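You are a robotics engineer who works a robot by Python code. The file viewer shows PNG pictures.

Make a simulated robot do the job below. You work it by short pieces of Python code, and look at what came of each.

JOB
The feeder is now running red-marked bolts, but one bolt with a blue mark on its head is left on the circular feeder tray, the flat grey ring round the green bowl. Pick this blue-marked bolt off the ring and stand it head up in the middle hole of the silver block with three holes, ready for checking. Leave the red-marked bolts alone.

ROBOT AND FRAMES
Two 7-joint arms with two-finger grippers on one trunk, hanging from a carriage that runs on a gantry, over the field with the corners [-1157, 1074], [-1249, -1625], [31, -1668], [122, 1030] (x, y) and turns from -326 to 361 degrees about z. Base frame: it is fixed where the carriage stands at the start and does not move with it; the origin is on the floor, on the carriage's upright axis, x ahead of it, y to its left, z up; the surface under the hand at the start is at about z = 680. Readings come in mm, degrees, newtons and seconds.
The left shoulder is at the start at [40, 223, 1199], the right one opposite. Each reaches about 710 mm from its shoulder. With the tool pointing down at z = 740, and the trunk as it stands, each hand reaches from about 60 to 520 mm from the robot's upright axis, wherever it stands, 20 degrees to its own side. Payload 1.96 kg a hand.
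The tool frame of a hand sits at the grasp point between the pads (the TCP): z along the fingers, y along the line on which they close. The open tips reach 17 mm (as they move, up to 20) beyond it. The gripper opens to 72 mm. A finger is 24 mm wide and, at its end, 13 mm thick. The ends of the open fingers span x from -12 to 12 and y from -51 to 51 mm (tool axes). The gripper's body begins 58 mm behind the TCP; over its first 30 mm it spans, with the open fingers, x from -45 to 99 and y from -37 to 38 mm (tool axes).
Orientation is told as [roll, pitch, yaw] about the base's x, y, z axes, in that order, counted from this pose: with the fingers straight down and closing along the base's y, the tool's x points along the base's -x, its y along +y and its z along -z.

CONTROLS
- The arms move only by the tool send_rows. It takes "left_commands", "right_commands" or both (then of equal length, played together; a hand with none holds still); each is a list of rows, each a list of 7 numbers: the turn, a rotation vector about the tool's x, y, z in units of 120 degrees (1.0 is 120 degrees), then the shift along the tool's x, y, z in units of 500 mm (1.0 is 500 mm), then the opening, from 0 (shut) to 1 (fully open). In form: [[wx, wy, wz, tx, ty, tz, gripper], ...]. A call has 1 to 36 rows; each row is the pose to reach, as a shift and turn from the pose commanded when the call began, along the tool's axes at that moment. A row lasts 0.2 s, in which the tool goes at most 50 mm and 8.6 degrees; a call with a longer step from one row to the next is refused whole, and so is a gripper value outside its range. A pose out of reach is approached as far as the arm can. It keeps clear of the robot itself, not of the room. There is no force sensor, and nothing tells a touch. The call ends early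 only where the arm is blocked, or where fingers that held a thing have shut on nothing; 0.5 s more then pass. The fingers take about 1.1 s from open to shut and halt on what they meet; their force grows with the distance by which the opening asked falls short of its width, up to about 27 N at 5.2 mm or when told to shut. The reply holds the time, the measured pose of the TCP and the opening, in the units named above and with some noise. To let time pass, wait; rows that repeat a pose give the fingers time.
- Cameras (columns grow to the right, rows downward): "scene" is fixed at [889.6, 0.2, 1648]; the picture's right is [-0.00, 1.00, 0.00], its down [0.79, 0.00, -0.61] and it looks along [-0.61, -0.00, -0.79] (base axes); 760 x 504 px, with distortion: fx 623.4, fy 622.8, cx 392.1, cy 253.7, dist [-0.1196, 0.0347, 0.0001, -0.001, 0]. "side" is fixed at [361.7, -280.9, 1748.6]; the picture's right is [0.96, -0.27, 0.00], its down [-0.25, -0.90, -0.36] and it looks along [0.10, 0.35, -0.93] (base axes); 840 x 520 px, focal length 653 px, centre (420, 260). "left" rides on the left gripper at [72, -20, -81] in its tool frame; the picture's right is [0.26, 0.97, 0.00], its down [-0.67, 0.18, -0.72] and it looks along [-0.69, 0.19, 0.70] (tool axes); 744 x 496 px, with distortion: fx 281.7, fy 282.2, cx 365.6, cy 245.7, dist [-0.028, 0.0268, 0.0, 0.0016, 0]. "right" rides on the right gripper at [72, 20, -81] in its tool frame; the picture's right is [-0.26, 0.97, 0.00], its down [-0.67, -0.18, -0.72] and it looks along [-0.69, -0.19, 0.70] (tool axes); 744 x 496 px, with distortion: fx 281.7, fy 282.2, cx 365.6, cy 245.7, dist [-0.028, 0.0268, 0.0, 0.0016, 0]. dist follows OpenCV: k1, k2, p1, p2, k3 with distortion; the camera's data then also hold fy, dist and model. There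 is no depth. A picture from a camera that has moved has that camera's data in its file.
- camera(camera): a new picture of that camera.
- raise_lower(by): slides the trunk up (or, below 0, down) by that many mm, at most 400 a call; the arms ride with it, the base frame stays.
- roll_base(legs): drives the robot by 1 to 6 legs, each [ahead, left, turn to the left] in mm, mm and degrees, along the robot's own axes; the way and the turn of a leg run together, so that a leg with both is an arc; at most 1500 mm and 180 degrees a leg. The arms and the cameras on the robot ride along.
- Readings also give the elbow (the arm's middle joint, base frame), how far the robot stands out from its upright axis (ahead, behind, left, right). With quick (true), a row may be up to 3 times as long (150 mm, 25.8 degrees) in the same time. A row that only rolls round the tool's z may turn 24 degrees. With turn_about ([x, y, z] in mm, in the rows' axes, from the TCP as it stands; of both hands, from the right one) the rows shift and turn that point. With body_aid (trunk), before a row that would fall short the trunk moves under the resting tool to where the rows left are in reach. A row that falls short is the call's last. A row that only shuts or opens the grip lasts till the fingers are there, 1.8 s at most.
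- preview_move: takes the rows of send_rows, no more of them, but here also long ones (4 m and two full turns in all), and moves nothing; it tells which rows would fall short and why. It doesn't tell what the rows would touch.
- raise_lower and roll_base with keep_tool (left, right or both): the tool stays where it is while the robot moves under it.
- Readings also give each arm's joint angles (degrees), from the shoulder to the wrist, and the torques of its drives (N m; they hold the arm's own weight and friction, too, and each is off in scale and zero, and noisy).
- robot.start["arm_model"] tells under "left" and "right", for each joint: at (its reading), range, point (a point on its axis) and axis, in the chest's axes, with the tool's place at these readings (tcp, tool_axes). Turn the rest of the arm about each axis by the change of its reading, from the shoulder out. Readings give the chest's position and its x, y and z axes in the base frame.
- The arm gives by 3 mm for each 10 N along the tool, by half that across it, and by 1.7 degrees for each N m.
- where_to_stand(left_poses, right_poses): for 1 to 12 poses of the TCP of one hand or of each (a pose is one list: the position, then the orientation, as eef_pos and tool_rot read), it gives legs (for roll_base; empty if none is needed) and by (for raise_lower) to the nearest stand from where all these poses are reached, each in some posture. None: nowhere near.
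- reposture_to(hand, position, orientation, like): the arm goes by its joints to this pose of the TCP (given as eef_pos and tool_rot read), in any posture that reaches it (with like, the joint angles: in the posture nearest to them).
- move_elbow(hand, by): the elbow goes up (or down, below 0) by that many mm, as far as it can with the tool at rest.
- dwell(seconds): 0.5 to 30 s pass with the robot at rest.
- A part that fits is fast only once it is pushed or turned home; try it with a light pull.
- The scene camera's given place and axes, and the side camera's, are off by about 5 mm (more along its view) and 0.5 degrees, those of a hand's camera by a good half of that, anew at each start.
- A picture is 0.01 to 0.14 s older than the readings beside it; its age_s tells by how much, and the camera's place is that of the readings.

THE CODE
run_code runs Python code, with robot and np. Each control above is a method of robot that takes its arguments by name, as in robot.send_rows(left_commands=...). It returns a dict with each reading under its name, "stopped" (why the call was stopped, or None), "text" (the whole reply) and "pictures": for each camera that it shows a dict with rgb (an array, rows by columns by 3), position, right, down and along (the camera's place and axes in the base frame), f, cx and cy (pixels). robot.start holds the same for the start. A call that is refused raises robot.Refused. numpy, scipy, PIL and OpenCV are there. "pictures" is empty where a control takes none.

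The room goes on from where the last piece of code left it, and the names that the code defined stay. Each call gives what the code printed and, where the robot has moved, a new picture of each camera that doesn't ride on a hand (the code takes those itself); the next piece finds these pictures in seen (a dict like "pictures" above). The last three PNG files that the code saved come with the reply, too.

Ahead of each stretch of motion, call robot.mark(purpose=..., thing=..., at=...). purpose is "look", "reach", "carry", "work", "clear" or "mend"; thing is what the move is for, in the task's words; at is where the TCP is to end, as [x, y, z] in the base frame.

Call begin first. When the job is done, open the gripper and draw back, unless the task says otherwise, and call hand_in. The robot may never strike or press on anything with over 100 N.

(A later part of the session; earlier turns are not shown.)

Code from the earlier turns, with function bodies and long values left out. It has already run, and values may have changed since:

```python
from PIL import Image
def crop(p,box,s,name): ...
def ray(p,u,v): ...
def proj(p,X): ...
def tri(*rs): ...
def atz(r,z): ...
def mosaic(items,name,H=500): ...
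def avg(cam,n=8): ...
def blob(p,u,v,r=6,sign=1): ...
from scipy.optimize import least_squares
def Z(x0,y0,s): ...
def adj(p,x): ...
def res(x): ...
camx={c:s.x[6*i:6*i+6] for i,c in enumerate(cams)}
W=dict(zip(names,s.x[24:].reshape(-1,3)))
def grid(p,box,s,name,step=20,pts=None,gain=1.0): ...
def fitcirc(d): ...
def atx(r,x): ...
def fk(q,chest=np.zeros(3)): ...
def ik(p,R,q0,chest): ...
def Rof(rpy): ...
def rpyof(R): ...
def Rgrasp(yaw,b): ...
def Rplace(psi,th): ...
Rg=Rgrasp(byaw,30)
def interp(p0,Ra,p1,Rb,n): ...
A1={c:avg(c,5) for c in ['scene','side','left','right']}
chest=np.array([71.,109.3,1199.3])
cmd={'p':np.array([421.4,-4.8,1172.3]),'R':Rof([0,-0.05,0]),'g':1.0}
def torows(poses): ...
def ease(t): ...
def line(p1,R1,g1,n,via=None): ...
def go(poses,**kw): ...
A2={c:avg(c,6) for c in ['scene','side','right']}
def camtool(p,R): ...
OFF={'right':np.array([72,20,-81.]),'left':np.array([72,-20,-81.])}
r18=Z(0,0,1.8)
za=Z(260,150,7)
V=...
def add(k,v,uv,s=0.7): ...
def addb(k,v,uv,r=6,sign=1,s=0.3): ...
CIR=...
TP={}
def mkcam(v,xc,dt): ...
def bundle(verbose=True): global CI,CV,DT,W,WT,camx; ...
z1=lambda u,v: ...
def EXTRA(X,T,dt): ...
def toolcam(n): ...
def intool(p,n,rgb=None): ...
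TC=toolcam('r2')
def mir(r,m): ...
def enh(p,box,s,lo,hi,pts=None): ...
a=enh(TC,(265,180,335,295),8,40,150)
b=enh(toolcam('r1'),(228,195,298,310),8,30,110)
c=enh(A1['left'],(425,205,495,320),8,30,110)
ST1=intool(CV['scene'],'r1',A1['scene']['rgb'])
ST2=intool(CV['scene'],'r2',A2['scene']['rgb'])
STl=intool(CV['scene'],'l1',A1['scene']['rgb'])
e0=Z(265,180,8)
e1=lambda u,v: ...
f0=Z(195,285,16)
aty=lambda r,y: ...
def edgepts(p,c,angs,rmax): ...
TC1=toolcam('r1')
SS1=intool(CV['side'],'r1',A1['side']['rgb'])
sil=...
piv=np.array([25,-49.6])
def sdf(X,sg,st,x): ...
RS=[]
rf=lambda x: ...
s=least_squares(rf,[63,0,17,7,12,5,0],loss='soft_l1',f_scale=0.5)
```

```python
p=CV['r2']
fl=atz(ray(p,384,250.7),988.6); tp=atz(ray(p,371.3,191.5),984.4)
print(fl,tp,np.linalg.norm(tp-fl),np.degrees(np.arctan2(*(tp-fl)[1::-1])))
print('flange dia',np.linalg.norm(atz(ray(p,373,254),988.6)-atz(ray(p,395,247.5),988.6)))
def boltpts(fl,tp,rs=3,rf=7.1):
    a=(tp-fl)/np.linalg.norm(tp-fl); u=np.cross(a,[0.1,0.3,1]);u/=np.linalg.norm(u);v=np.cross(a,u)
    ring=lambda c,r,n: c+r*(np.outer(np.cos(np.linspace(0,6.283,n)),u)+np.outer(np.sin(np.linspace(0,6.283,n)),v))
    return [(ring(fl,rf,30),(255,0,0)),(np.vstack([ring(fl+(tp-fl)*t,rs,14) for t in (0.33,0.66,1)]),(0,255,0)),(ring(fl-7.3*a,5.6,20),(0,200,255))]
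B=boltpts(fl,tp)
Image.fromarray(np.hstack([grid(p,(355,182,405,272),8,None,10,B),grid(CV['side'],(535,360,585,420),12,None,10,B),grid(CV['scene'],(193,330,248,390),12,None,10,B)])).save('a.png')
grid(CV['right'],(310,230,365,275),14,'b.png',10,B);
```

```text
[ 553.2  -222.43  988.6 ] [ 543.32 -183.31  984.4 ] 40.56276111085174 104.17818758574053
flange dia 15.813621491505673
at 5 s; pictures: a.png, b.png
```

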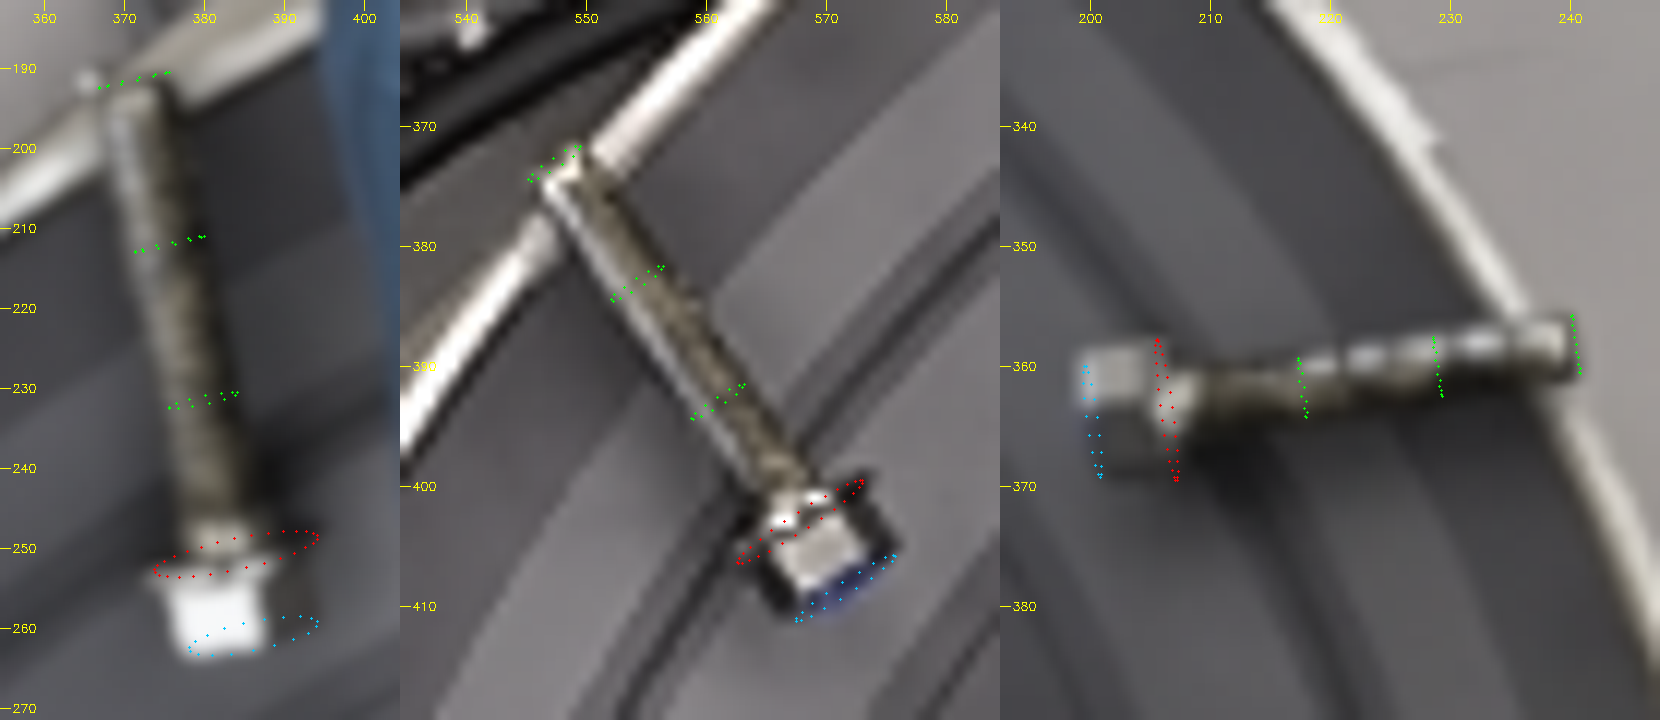

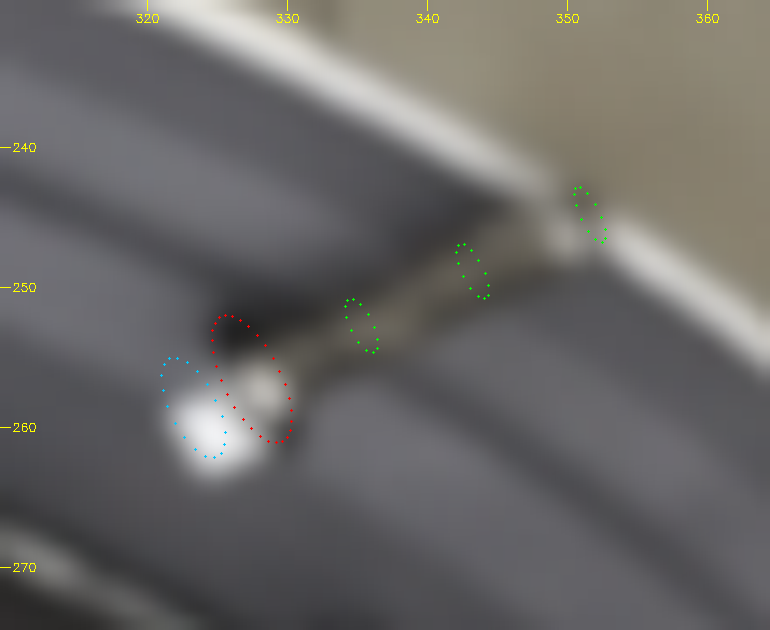

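```python
fl=np.array([553.1,-222.4,989.5]); tp=np.array([543.4,-183.4,985.1]); ax=(tp-fl)/np.linalg.norm(tp-fl)
G=fl+9.5*ax+[0,0,0.8]-Rg@np.array([-5.3,0,10.5]); print(G)
off=np.array([-1.1,1.2,-1.1])
tgt=G+[0,0,5]-off
robot.mark(purpose='reach',thing='blue-marked bolt',at=[float(x) for x in G])
r=go(line(tgt,Rg,0.30,6,via=tgt+[-1,3,28]))
def snap(r,cs=('scene','side','right'),n=6):
    A={c:avg(c,n) for c in cs}; A['cmd']=dict(cmd); A['r']=r
    R=Rof(r['right_tool_rot'])
    A['R']=R; A['est']=np.array([r['right_eef_pos'],A['right']['position']-R@OFF['right'],fk(r['right_joint angles'],chest)[0]])
    print('est-cmd\n',A['est']-cmd['p'])
    return A
A3=snap(r)
grid(A3['right'],(260,100,460,260),6,'a.png',step=10,gain=1.2)
grid(A3['scene'],(170,315,260,395),11,'b.png',step=10,gain=1.5);
```

```text
[ 550.98 -213.88 1001.01]
stopped None t 6.7 
cmd [ 552.08 -215.08 1007.11] [  0.    30.   -75.94] 
read [549.7, -212.7, 1006.8] [-0.3, 30.2, -76.0] gap 21.4 
q [111.3, 30.7, 24.0, 49.9, 33.5, -76.6, 29.2] tau [14.65, -1.83, 2.9, -3.8, -0.22, -0.31, -0.07] elbow [337.5, -234.4, 1258.4] chest [70.2, 111.2, 1199.5]
est-cmd
 [[-2.38  2.38 -0.31]
 [-1.59  0.34 -0.34]
 [-2.58 -0.74 -0.7 ]]
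at 7 s; pictures: scene, side, a.png, b.png
```

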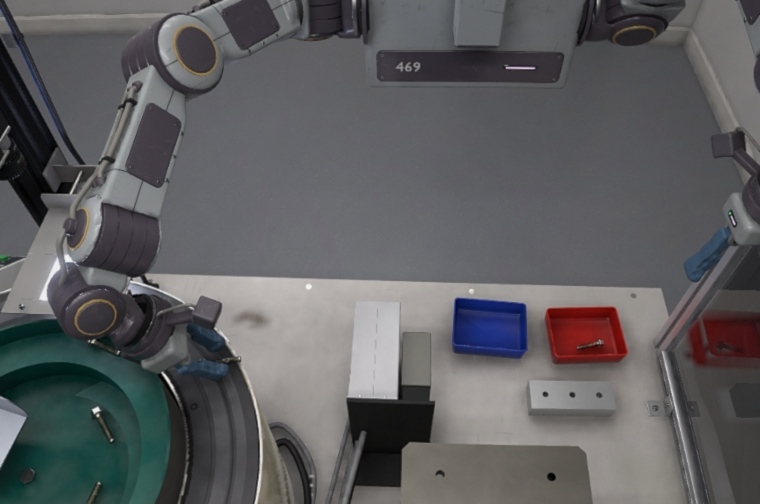

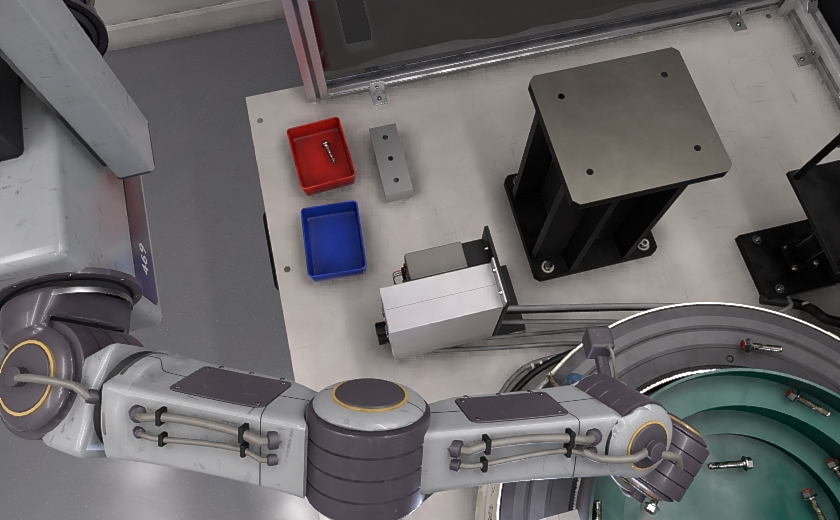

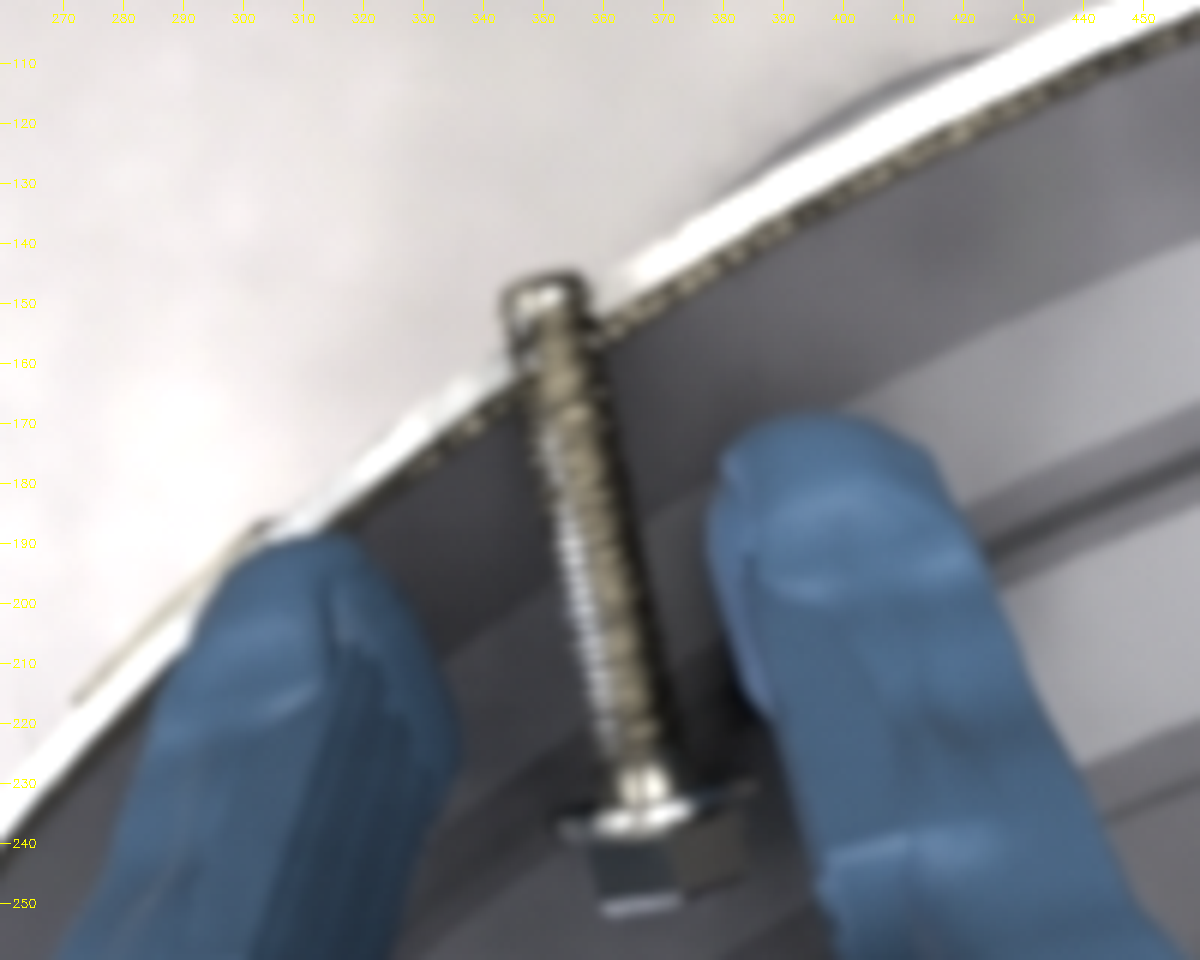

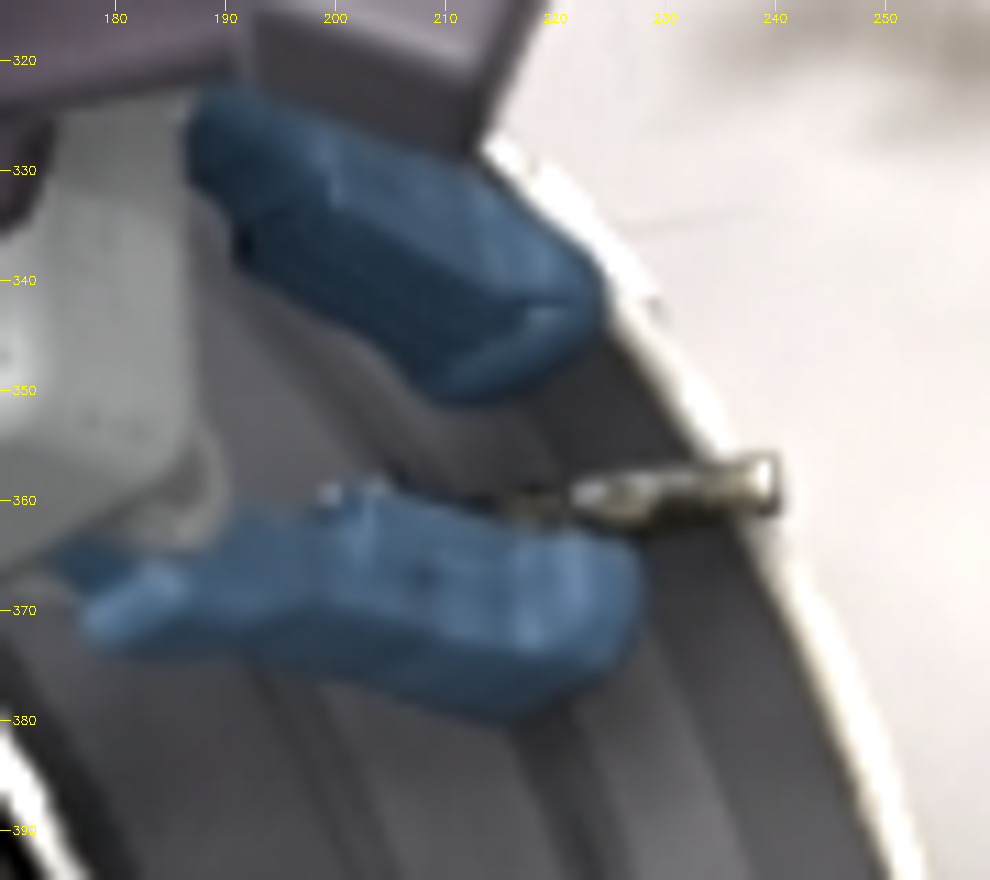

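```python
z3=Z(260,100,6); s3=Z(170,315,11)
V['r3']=dict(p=A3['right'],cam='right',tcp=A3['est'].mean(0),R=A3['R'])
add('btip','r3',z3(540,277),0.5)
add('fl','r3',(z3(557,829)+z3(757,785))/2,0.5); add('fl','r2',(384,250.7),0.5); add('fl','side',(568,402.5),0.5); add('fl','scene',(206.0,363.3),0.7)
CIR['outer'].append(('r3',z3,[(800,171),(1000,67),(420,430)]))
TP['A3']=[('scene','r3',s3(337,203),0.6)]
TP['C3']=[('r3','r3',z3(820,868),0.8),('scene','r3',s3(372,487),0.8)]
EX0=EXTRA
def EXTRA(X,T,dt): return EX0(X,T,dt)+list((T['A3']-np.array([1,-1,1])*T['C3'])/0.1)+[(T['A3'][0]-T['A'][0])/0.1]
c3=mkcam(V['r3'],camx['right'],0)
print({k:proj(c3,W[k]) for k in ['t2','s1','s2','wc1','btip']})
addb('t2','r3',proj(c3,W['t2'])[0],8,-1)
bundle(False)
for k in ['fl','btip','s1','s2']: print(k,W[k], V['r3']['R'].T@(W[k]-V['r3']['tcp']-DT['r3']))
TC=toolcam('r3'); ST3=intool(CV['scene'],'r3',A3['scene']['rgb'])
print('lip ends',tri(ray(TC,*z3(352,610)),ray(ST3,*s3(565,320))),tri(ray(TC,*z3(450,745)),ray(ST3,*s3(455,385))))
print('flange dia',np.linalg.norm(atz(ray(CV['r3'],*z3(557,829)),W['fl'][2])-atz(ray(CV['r3'],*z3(757,785)),W['fl'][2])),'shank',np.linalg.norm(atz(ray(CV['r3'],*z3(504,320)),985)-atz(ray(CV['r3'],*z3(591,302)),985)))
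lip=[(np.array([[x,sg*10.7,z] for x in np.arange(-10,11,2) for sg in (-1,1)]),col) for z,col in ((10,(255,0,0)),(15,(0,255,0)))]
Image.fromarray(np.hstack([enh(TC,(290,160,430,260),8,30,160,lip),enh(ST3,(190,325,240,375),16,30,160,lip)])).save('a.png')
crop(A3['right'],(0,0,744,496),1.6,'b.png')
```

```text
{'t2': array([[195.38, 139.2 ]]), 's1': array([[475.06, 252.  ]]), 's2': array([[959.91, 260.19]]), 'wc1': array([[180.54, -17.5 ]]), 'btip': array([[350.25, 147.61]])}
cost 63.449107840205855 178
{'scene': array([ 3.05, -2.43,  5.48,  0.05, -0.5 , -0.23]), 'side': array([-2.03, -3.03, -7.21, -0.2 , -0.05, -0.33]), 'left': array([ 3.36, -2.62, -0.14, -0.1 ,  0.38, -0.02]), 'right': array([ 0.49,  4.47, -4.56,  0.14, -0.21,  0.2 ])}
{'left': array([-0.01, -0.13,  0.06]), 'right': array([ 0.37, -0.45,  0.15]), 'l1': array([-0.13,  0.01, -0.05]), 'r1': array([-0.16,  0.51, -0.21]), 'r2': array([-0.02,  0.32,  0.29]), 'r3': array([-0.05, -0.15, -0.22])}
{'outer': array([ 687.54, -413.23,  982.59,  268.79]), 'rim': array([ 687.69, -413.72, 1022.96,  180.42])}
{'A': array([  7.83, -20.21, -20.95]), 'B': array([ -7.83, -20.28, -20.97]), 'C': array([  7.83,  20.19, -20.95]), 'D': array([ -7.83,  20.29, -20.98]), 'E': array([-44.67, -15.04, -57.63]), 'F': array([-44.69,  15.04, -57.6 ]), 'A3': array([  7.83, -16.71, -22.25]), 'C3': array([  7.83,  16.7 , -22.25])}
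bp2 [555.47  55.44 881.46] [1.3, 0.7, 2.0]
fl [ 553.38 -222.04  990.06] [-15.24   1.67  10.07]
btip [ 543.32 -182.97  985.18] [17.17  1.49 34.58]
s1 [ 604.31 -230.64  981.29] [-37.51  48.99   7.01]
s2 [ 756.49 -224.33  981.23] [-64.07 198.09  -9.16]
lip ends (array([  7.86, -14.84,  11.9 ]), [np.float64(0.37), np.float64(0.37)]) (array([ -3.15, -10.62,   7.07]), [np.float64(0.46), np.float64(0.46)])
flange dia 16.218597428584633 shank 6.811671627165303
at 7 s; pictures: a.png, b.png
```

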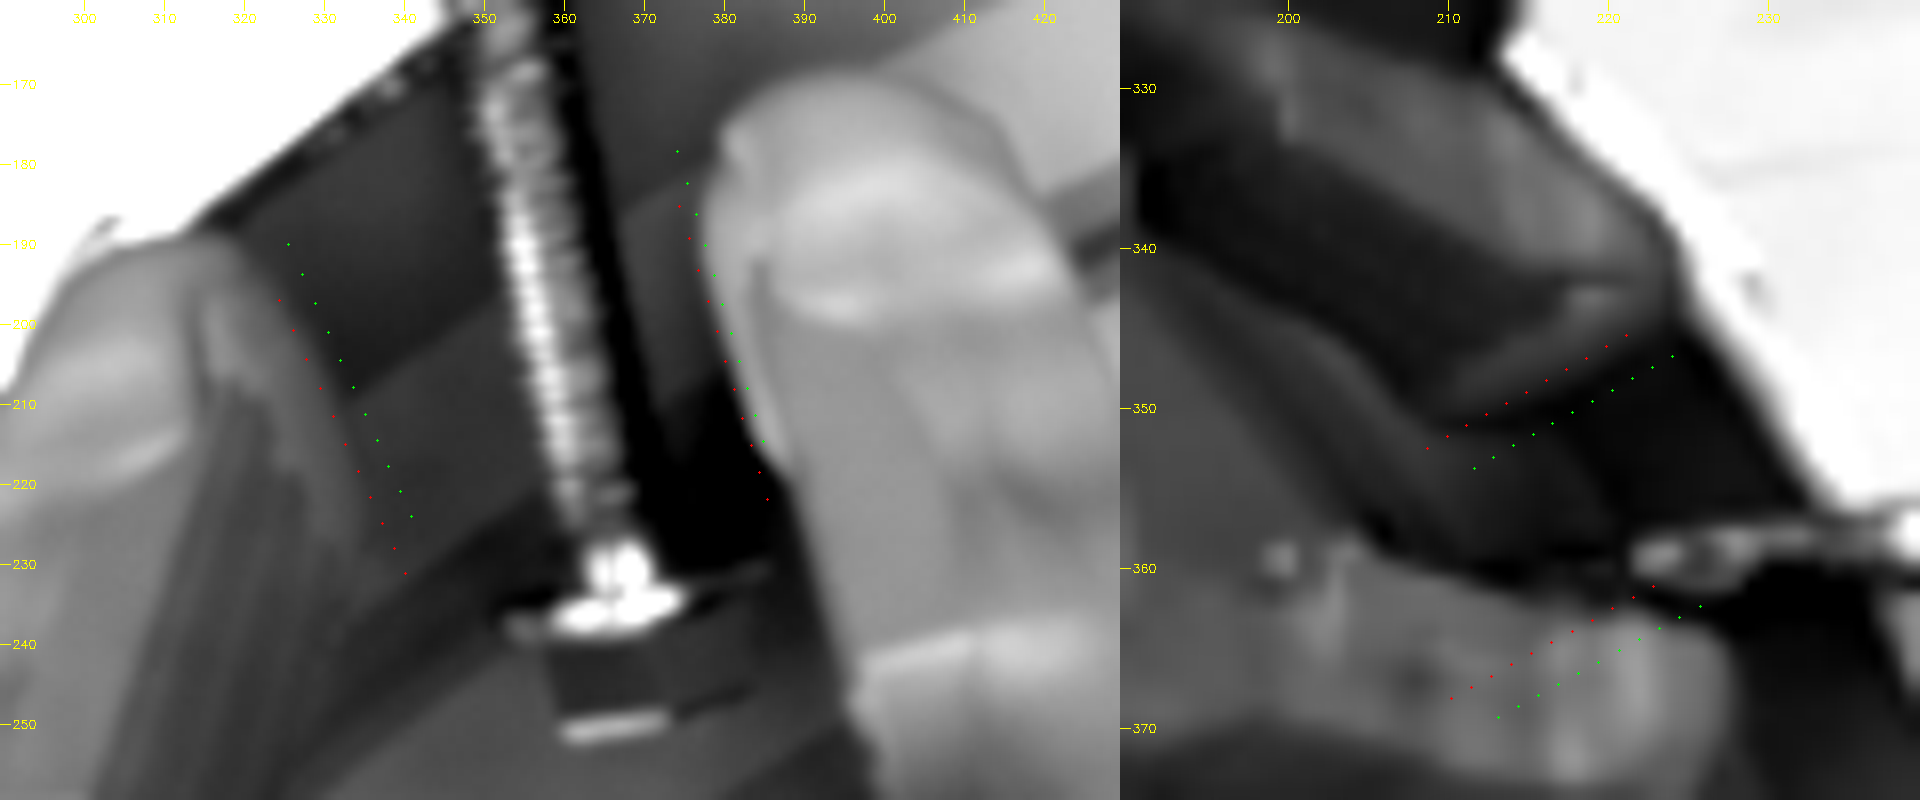

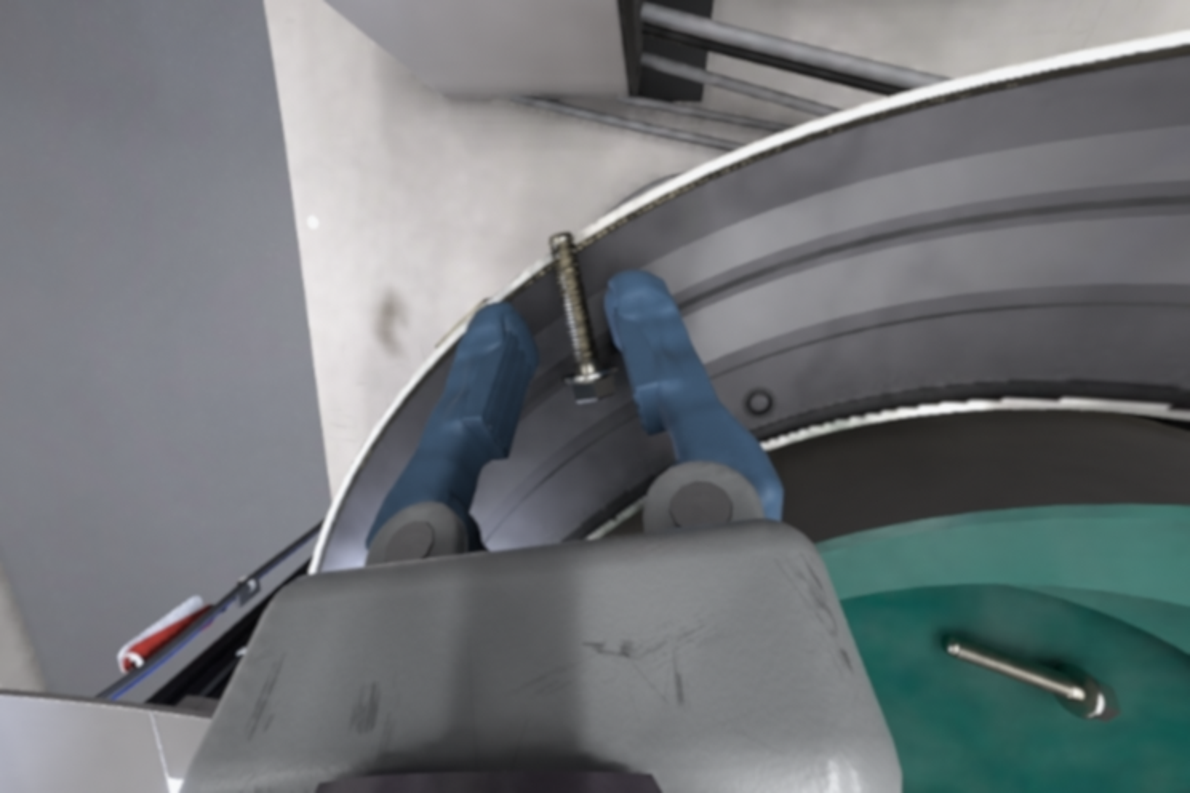

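```python
tgt=cmd['p']+1.6*Rg[:,1]+np.array([0,0,-5.0])
robot.mark(purpose='reach',thing='blue-marked bolt',at=[551.4,-214.2,1001.4])
ps=line(tgt,Rg,0.30,2)+[(tgt,Rg,0.045)]
r=go(ps)
A4=snap(r)
grid(A4['right'],(260,100,460,260),6,'a.png',step=10,gain=1.2)
grid(A4['scene'],(170,315,260,395),11,'b.png',step=10,gain=1.5);
```

```text
stopped None t 8.3 
cmd [ 553.63 -214.69 1002.11] [  0.    30.   -75.94] 
read [554.0, -213.6, 1004.1] [-0.2, 30.2, -75.9] gap 6.3 
q [110.1, 30.2, 24.3, 48.5, 32.8, -76.9, 29.5] tau [13.0, -1.91, 2.18, -4.0, -0.3, -0.08, -0.01] elbow [338.5, -233.6, 1254.7] chest [70.2, 111.2, 1199.5]
est-cmd
 [[ 0.37  1.09  1.99]
 [-0.26  0.38  1.23]
 [-1.18  0.12  0.86]]
at 8 s; pictures: scene, side, a.png, b.png
```

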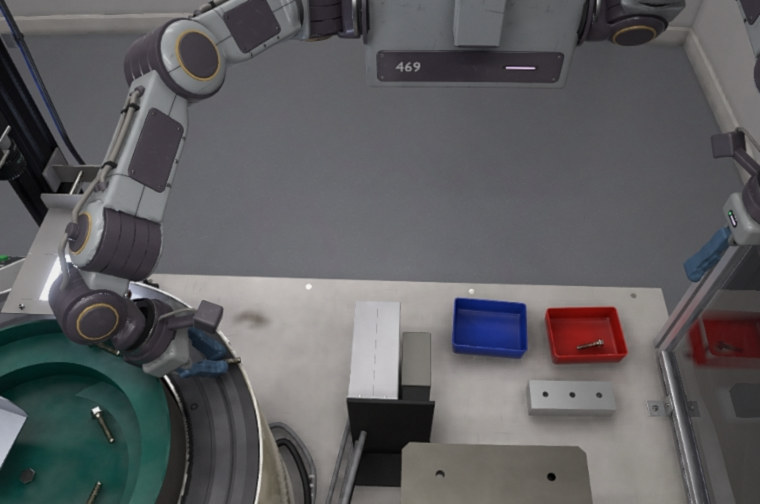

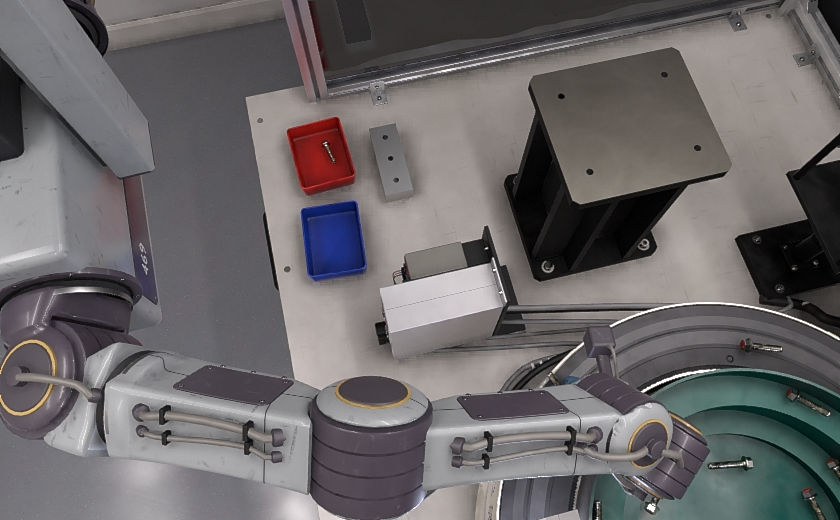

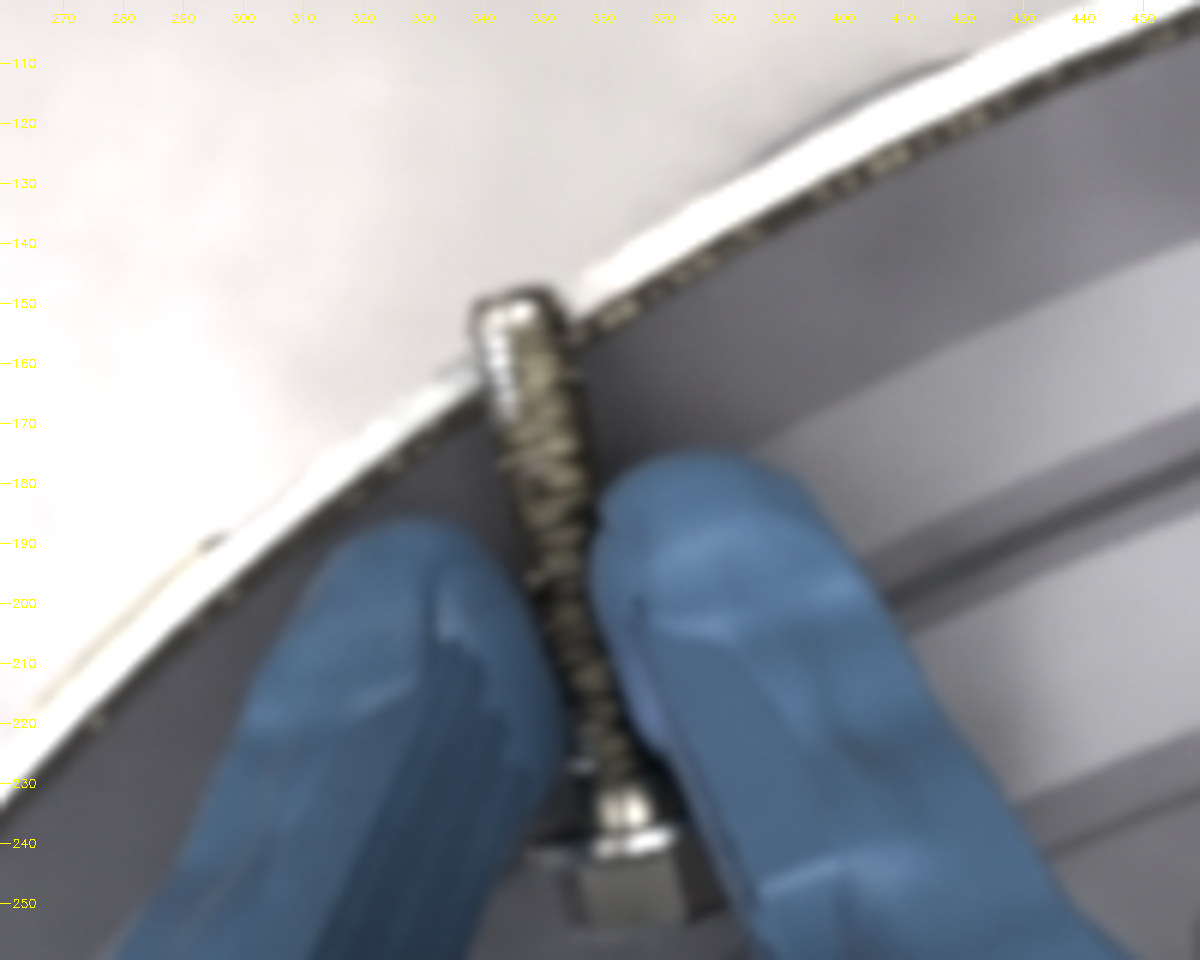

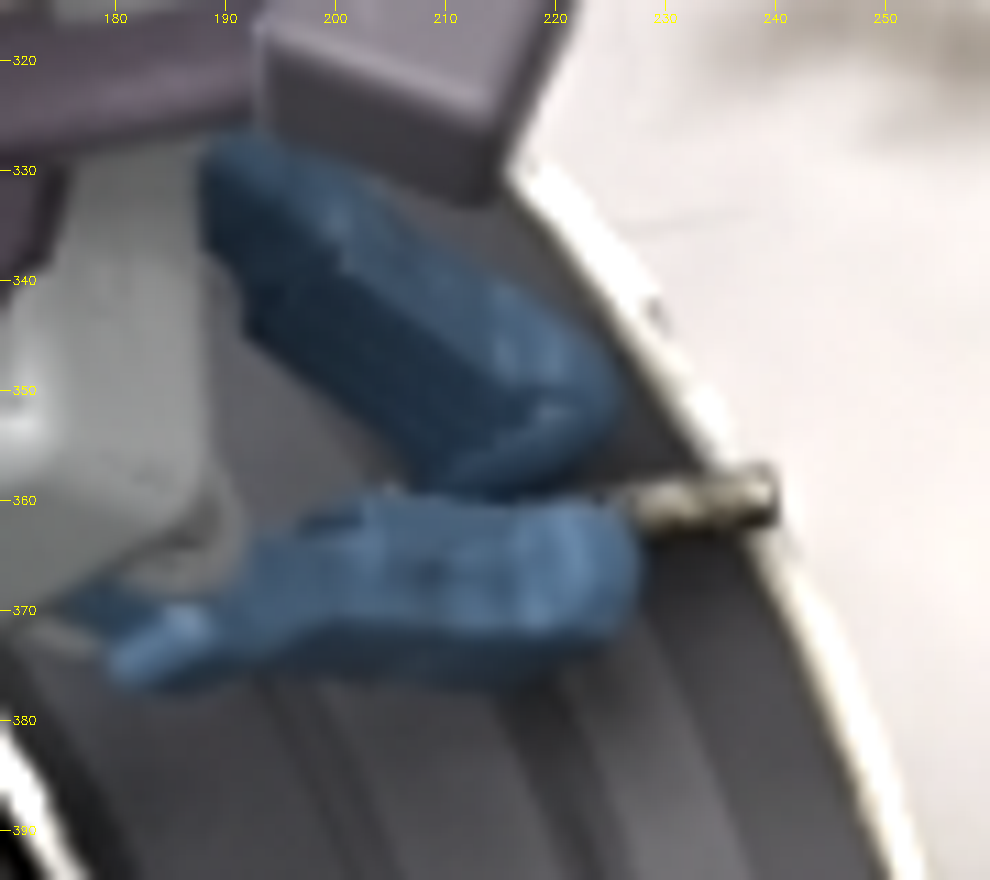

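```python
robot.mark(purpose='carry',thing='blue-marked bolt',at=[469,283,735])
r=go(line(cmd['p']+[0,0,14],Rg,0.045,3))
A5=snap(r)
Image.fromarray(np.hstack([grid(A['right'],(310,135,410,265),6,None,step=10,gain=1.2) for A in (A4,A5)])).save('a.png')
grid(A5['scene'],(170,315,260,395),11,'b.png',step=10,gain=1.5);
```

```text
stopped None t 9.6 
cmd [ 553.63 -214.69 1016.11] [  0.    30.   -75.94] 
read [554.8, -213.4, 1016.0] [0.3, 30.1, -75.7] gap 3.8 
q [112.2, 30.2, 23.7, 49.3, 33.5, -77.5, 29.4] tau [14.67, -2.11, 2.59, -4.11, -0.3, -0.41, -0.03] elbow [335.0, -229.6, 1261.2] chest [70.2, 111.2, 1199.5]
est-cmd
 [[ 1.17  1.29 -0.11]
 [ 1.14  0.81 -0.59]
 [-0.62 -0.   -0.27]]
at 10 s; pictures: scene, side, a.png, b.png
```

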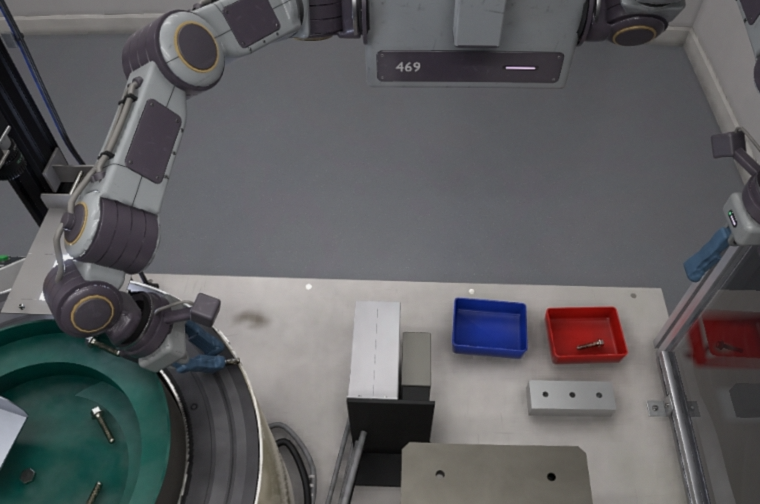

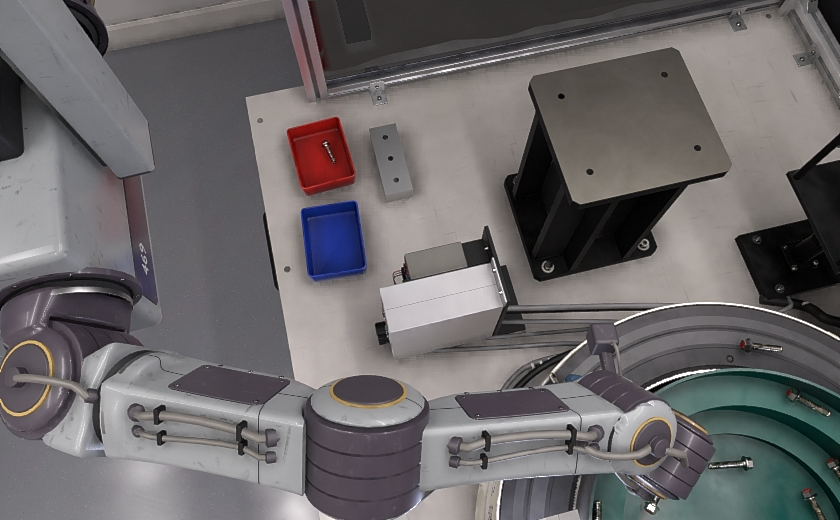

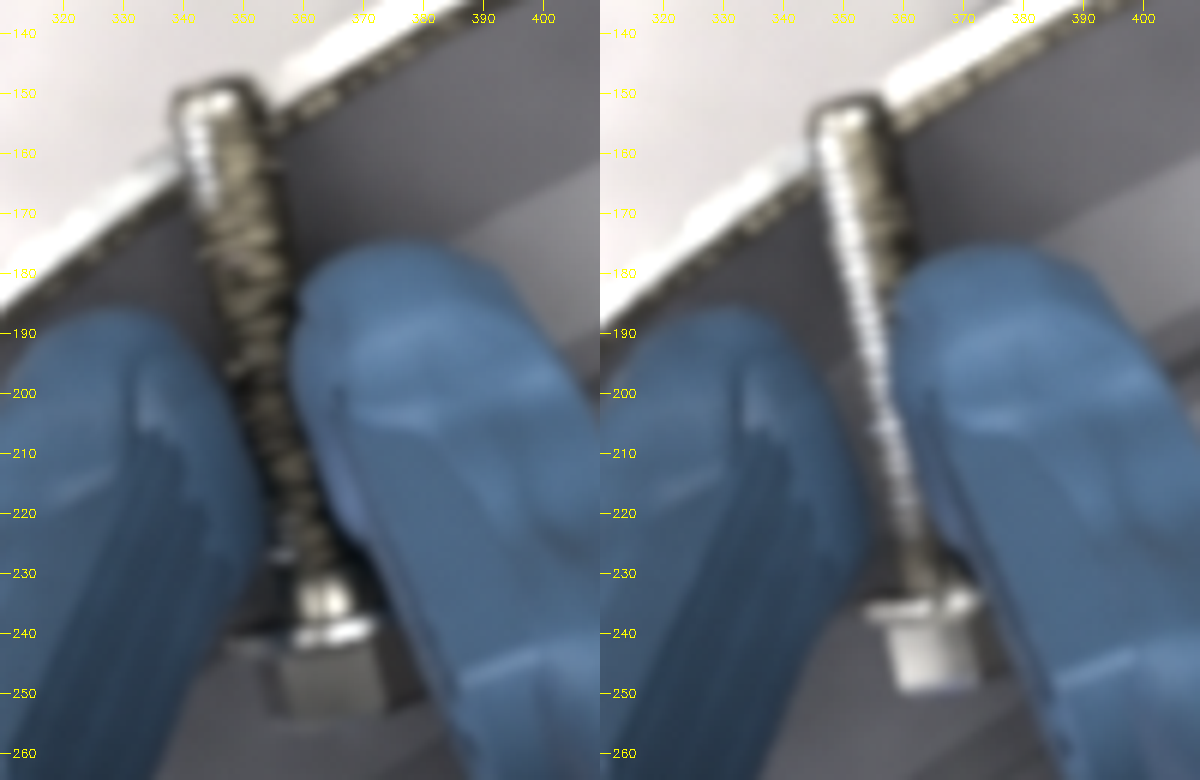

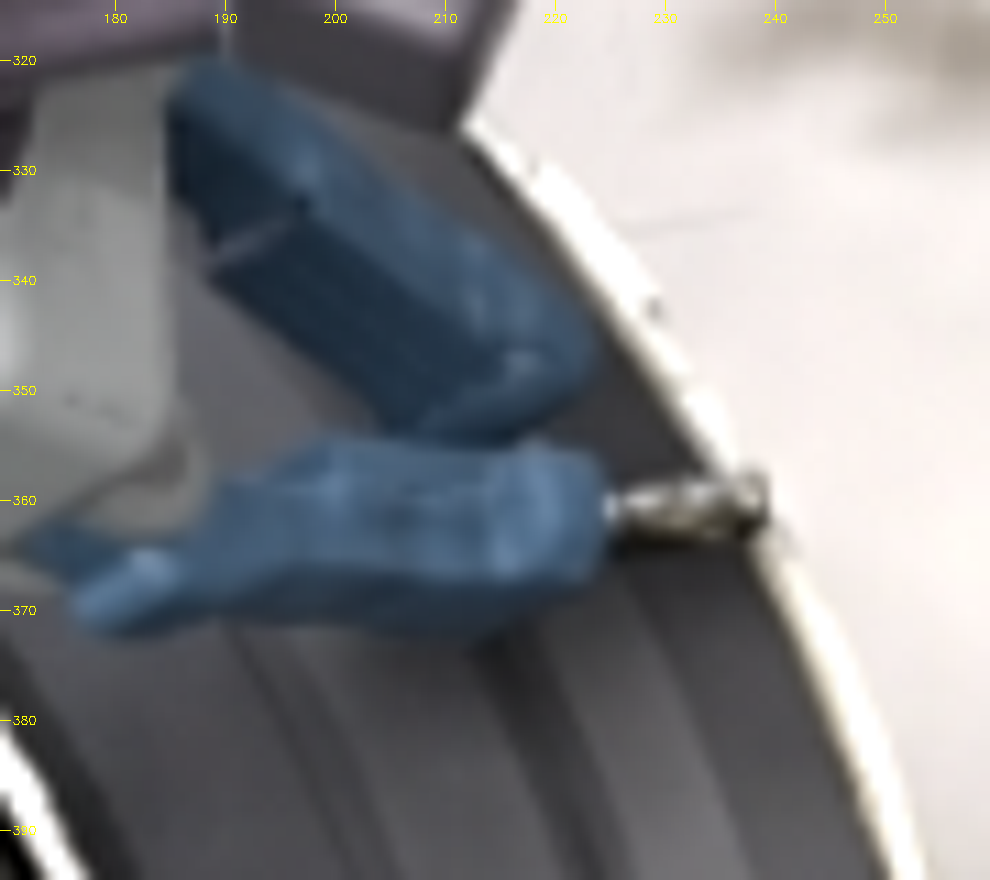

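```python
from scipy.ndimage import gaussian_filter as gf
def chroma(p):
    c=p['rgb']; return gf(c[...,2]-c[...,0],0.6)
def showc(p,box,s):
    q=dict(p); g=np.clip(chroma(p)*4,0,255); q['rgb']=np.dstack([g]*3); return grid(q,box,s,None,10)
Image.fromarray(np.vstack([np.hstack([showc(A['right'],(290,160,420,260),4.5) for A in (A2,A3,A5)]),np.hstack([showc(A2['scene'],(195,295,247,335),11.25),showc(A3['scene'],(185,325,237,365),11.25),showc(A5['scene'],(185,335,237,375),11.25)])])).save('a.png')
# pose of the hand camera from the ring's features
def ringfeat(A,c0):
    from scipy.ndimage import map_coordinates as mc
    return blob(A['right'],*proj(c0,W['s1'])[0],15),blob(A['right'],*proj(c0,W['t2'])[0],8,-1)
for A in (A3,A4,A5):
    c=mkcam(dict(p=A['right'],cam='right',tcp=A['est'].mean(0),R=A['R']),camx['right'],0); A['c']=c
    f=ringfeat(A,c); print(A['est'].mean(0),f[0]-proj(c,W['s1'])[0],f[1]-proj(c,W['t2'])[0])
Image.fromarray(np.hstack([grid(A['right'],(150,60,700,400),1.7,None,50) for A in (A3,A4)])).save('b.png')
```

```text
[ 549.9  -214.42 1006.66] [-1.41 -0.26] [-0.07 -0.34]
[ 553.28 -214.16 1003.47] [0.48 2.25] [0.73 0.55]
[ 554.19 -213.99 1015.79] [0.51 1.21] [0.53 0.3 ]
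at 10 s; pictures: a.png, b.png
```

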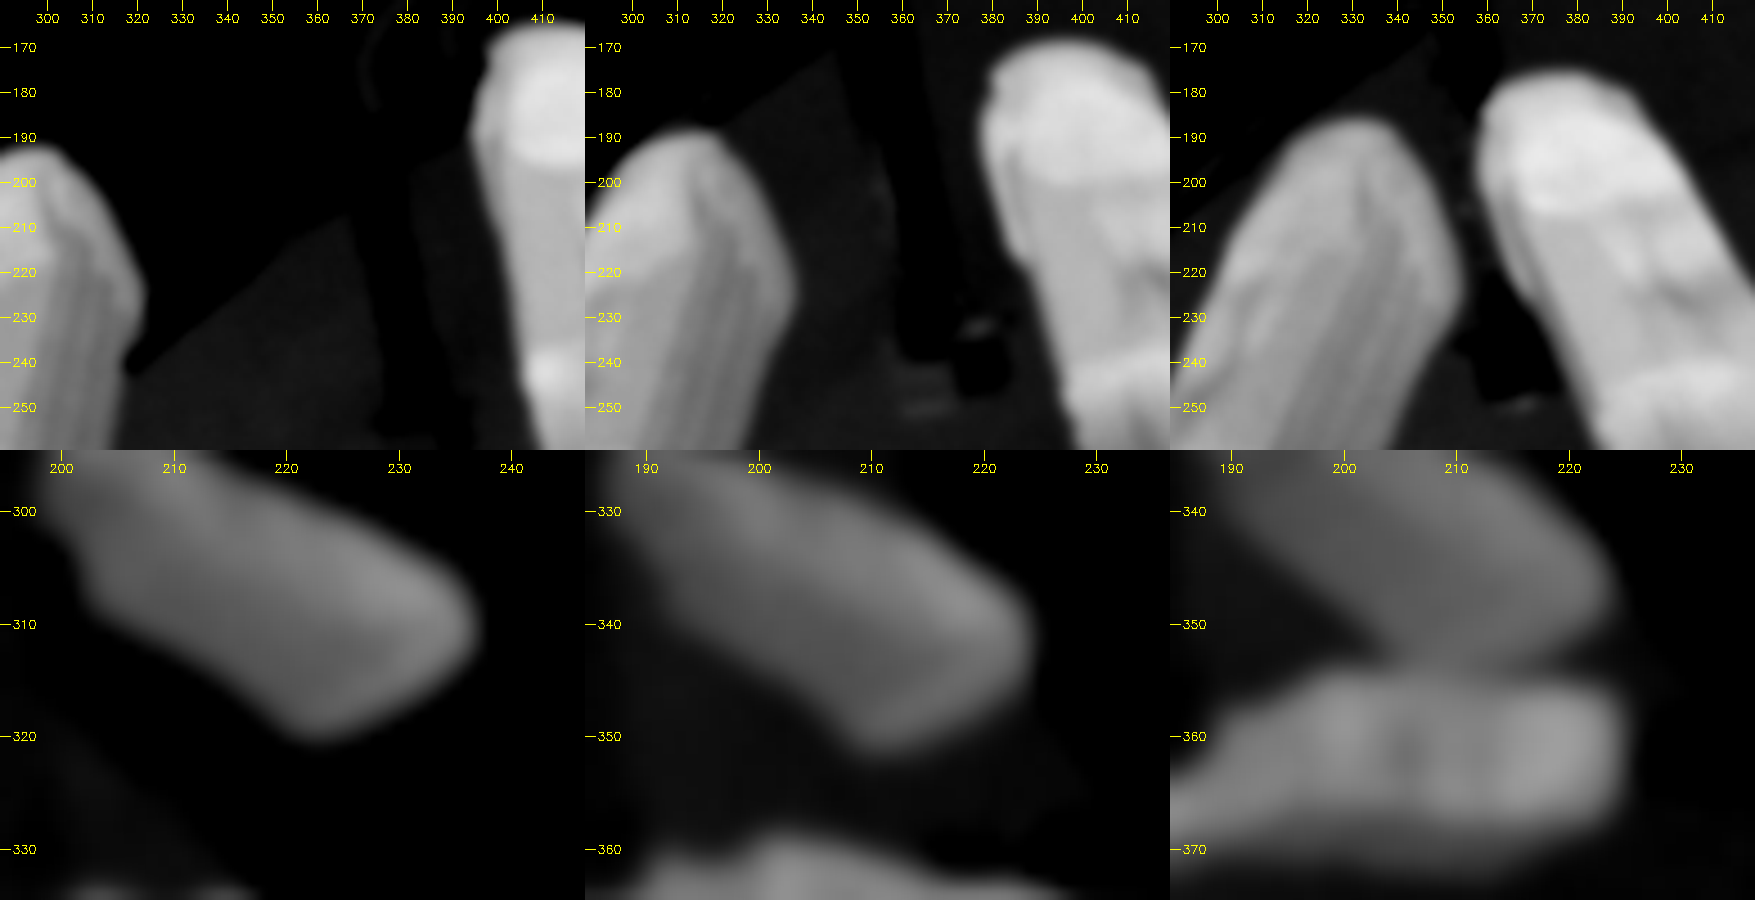

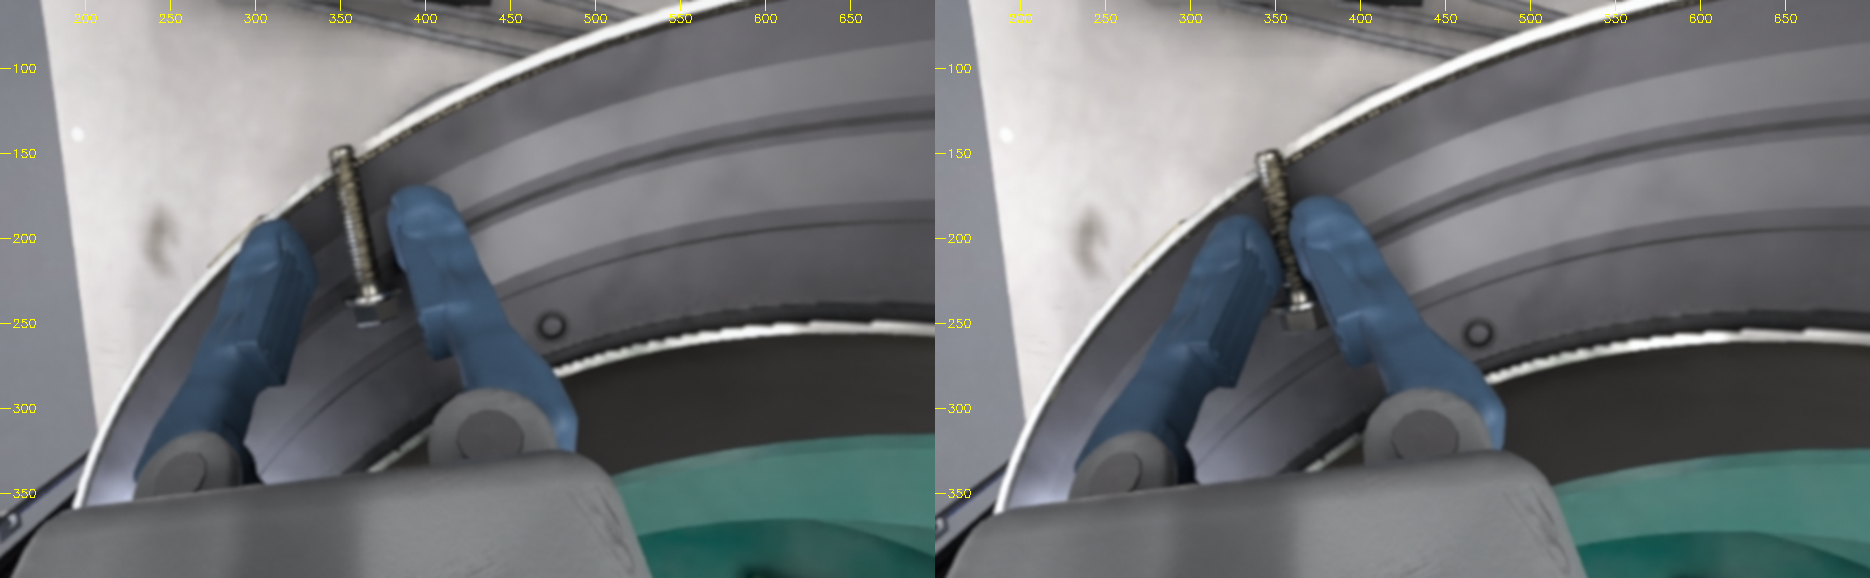

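```python
from scipy.ndimage import map_coordinates as mc
from scipy.optimize import brentq
phi=lambda g: brentq(lambda a:25-7.45*np.cos(a)+61*np.sin(a)-g/2,-1,1)
def edges(p,c,angs,rmax,w=3.0):
    out=[]
    for a in np.radians(list(angs)):
        t=np.arange(0,rmax,0.1);u=c[0]+t*np.cos(a);v=c[1]+t*np.sin(a)
        col=np.array([mc(p['rgb'][...,k],[v,u],order=1) for k in range(3)]).T
        i=np.argmax((col[:,2]-col[:,0])<17); k=int(w*10)
        if i<k or i>len(t)-k-1: continue
        f,b=col[i-k],col[i+k]; al=(col[i-k:i+k]-b)@(f-b)/((f-b)@(f-b))
        tt=t[i-k]+0.1*np.clip(al,0,1).sum(); out.append((c[0]+tt*np.cos(a),c[1]+tt*np.sin(a)))
    return np.array(out)
def scn(A,tcp):
    q=dict(CV['scene']);R=A['R'];q['position']=R.T@(q['position']-tcp)
    for k in ['right','down','along']: q[k]=R.T@q[k]
    q['rgb']=A['scene']['rgb'];return q
hc=lambda A:{**TC,'rgb':A['right']['rgb']}
ST5=scn(A5,A5['est'].mean(0)+[-0.2,0.4,0]); ST2=intool(CV['scene'],'r2',A2['scene']['rgb'])
S=[(hc(A1),-1,72.1,(270,232),range(-60,11,10),35),(hc(A2),-1,35.1,(305,222),range(-60,21,10),35),(hc(A3),-1,21.4,(320,220),range(-60,21,10),35),(hc(A5),-1,3.8,(338,216),range(-60,31,10),35),
   (hc(A2),1,35.1,(412,190),range(160,201,10),35),(hc(A3),1,21.4,(396,196),range(125,215,10),35),(hc(A5),1,3.8,(377,202),range(120,215,10),35),
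   (ST2,-1,35.1,(226,312),range(20,111,15),16),(ST3,-1,21.4,(213,343),range(20,111,15),16)]
S=[(p,sg,g,edges(p,c,an,rm,3 if p['f']<300 else 2)) for p,sg,g,c,an,rm in S]
def tofinger(X,sg,g):
    a=phi(g); y=sg*X[...,1]-piv[0]; z=X[...,2]-piv[1]
    return np.stack([X[...,0],piv[0]+y*np.cos(a)-z*np.sin(a),piv[1]+y*np.sin(a)+z*np.cos(a)],-1)
RS=[]
for p,sg,g,pts in S:
    Xs=[]
    for uv in pts:
        o,d=ray(p,*uv); t0=(np.array([0,sg*(g/2+4),12])-o)@d; Xs.append(o+np.outer(t0+np.arange(-20,20,0.1),d))
    RS.append(tofinger(np.array(Xs),sg,g))
def cap(X,x): return np.sqrt(np.maximum(np.abs(X[...,0])-x[3],0)**2+(X[...,1]-x[0])**2+(X[...,2]-x[1])**2)-x[2]
s=least_squares(lambda x:np.concatenate([cap(X,x).min(1) for X in RS]),[22,12,4,5],loss='soft_l1',f_scale=0.3); print(s.x)
for X,(p,sg,g,pts) in zip(RS,S): print(sg,g,np.round(cap(X,s.x).min(1),1))
lipx=s.x
```

```text
[24.76 11.42  6.93  4.51]
-1 72.1 [ 0.2  0.2  0.2  0.2  0.1  0.  -3.8 -4. ]
-1 35.1 [ 0.1  0.1  0.1  0.1  0.1  0.  -0.1 -0.1 -0.1]
-1 21.4 [ 0.   0.1 -0.   0.1  0.1 -0.1 -0.2 -0.3 -0.3]
-1 3.8 [ 0.1  0.1 -0.1  0.6 -0.1  0.7  0.3  0.1 -0.5 -0.6]
1 35.1 [ 0.2  0.2  0.2  0.5 -0.1]
1 21.4 [ 0.2  0.1  0.1  0.  -0.  -0.  -0.   0.1  0.3]
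1 3.8 [-0.5  0.   0.  -0.4 -0.7 -0.8 -0.8 -0.7 -0.2  0.6]
-1 35.1 [ 0.2  0.2  0.2  0.2  0.1 -0.2  0.1]
-1 21.4 [-1.4 -1.5 -1.5 -1.8 -2.2  0.3  0.9]
at 10 s; pictures: none, as the robot has not moved
```

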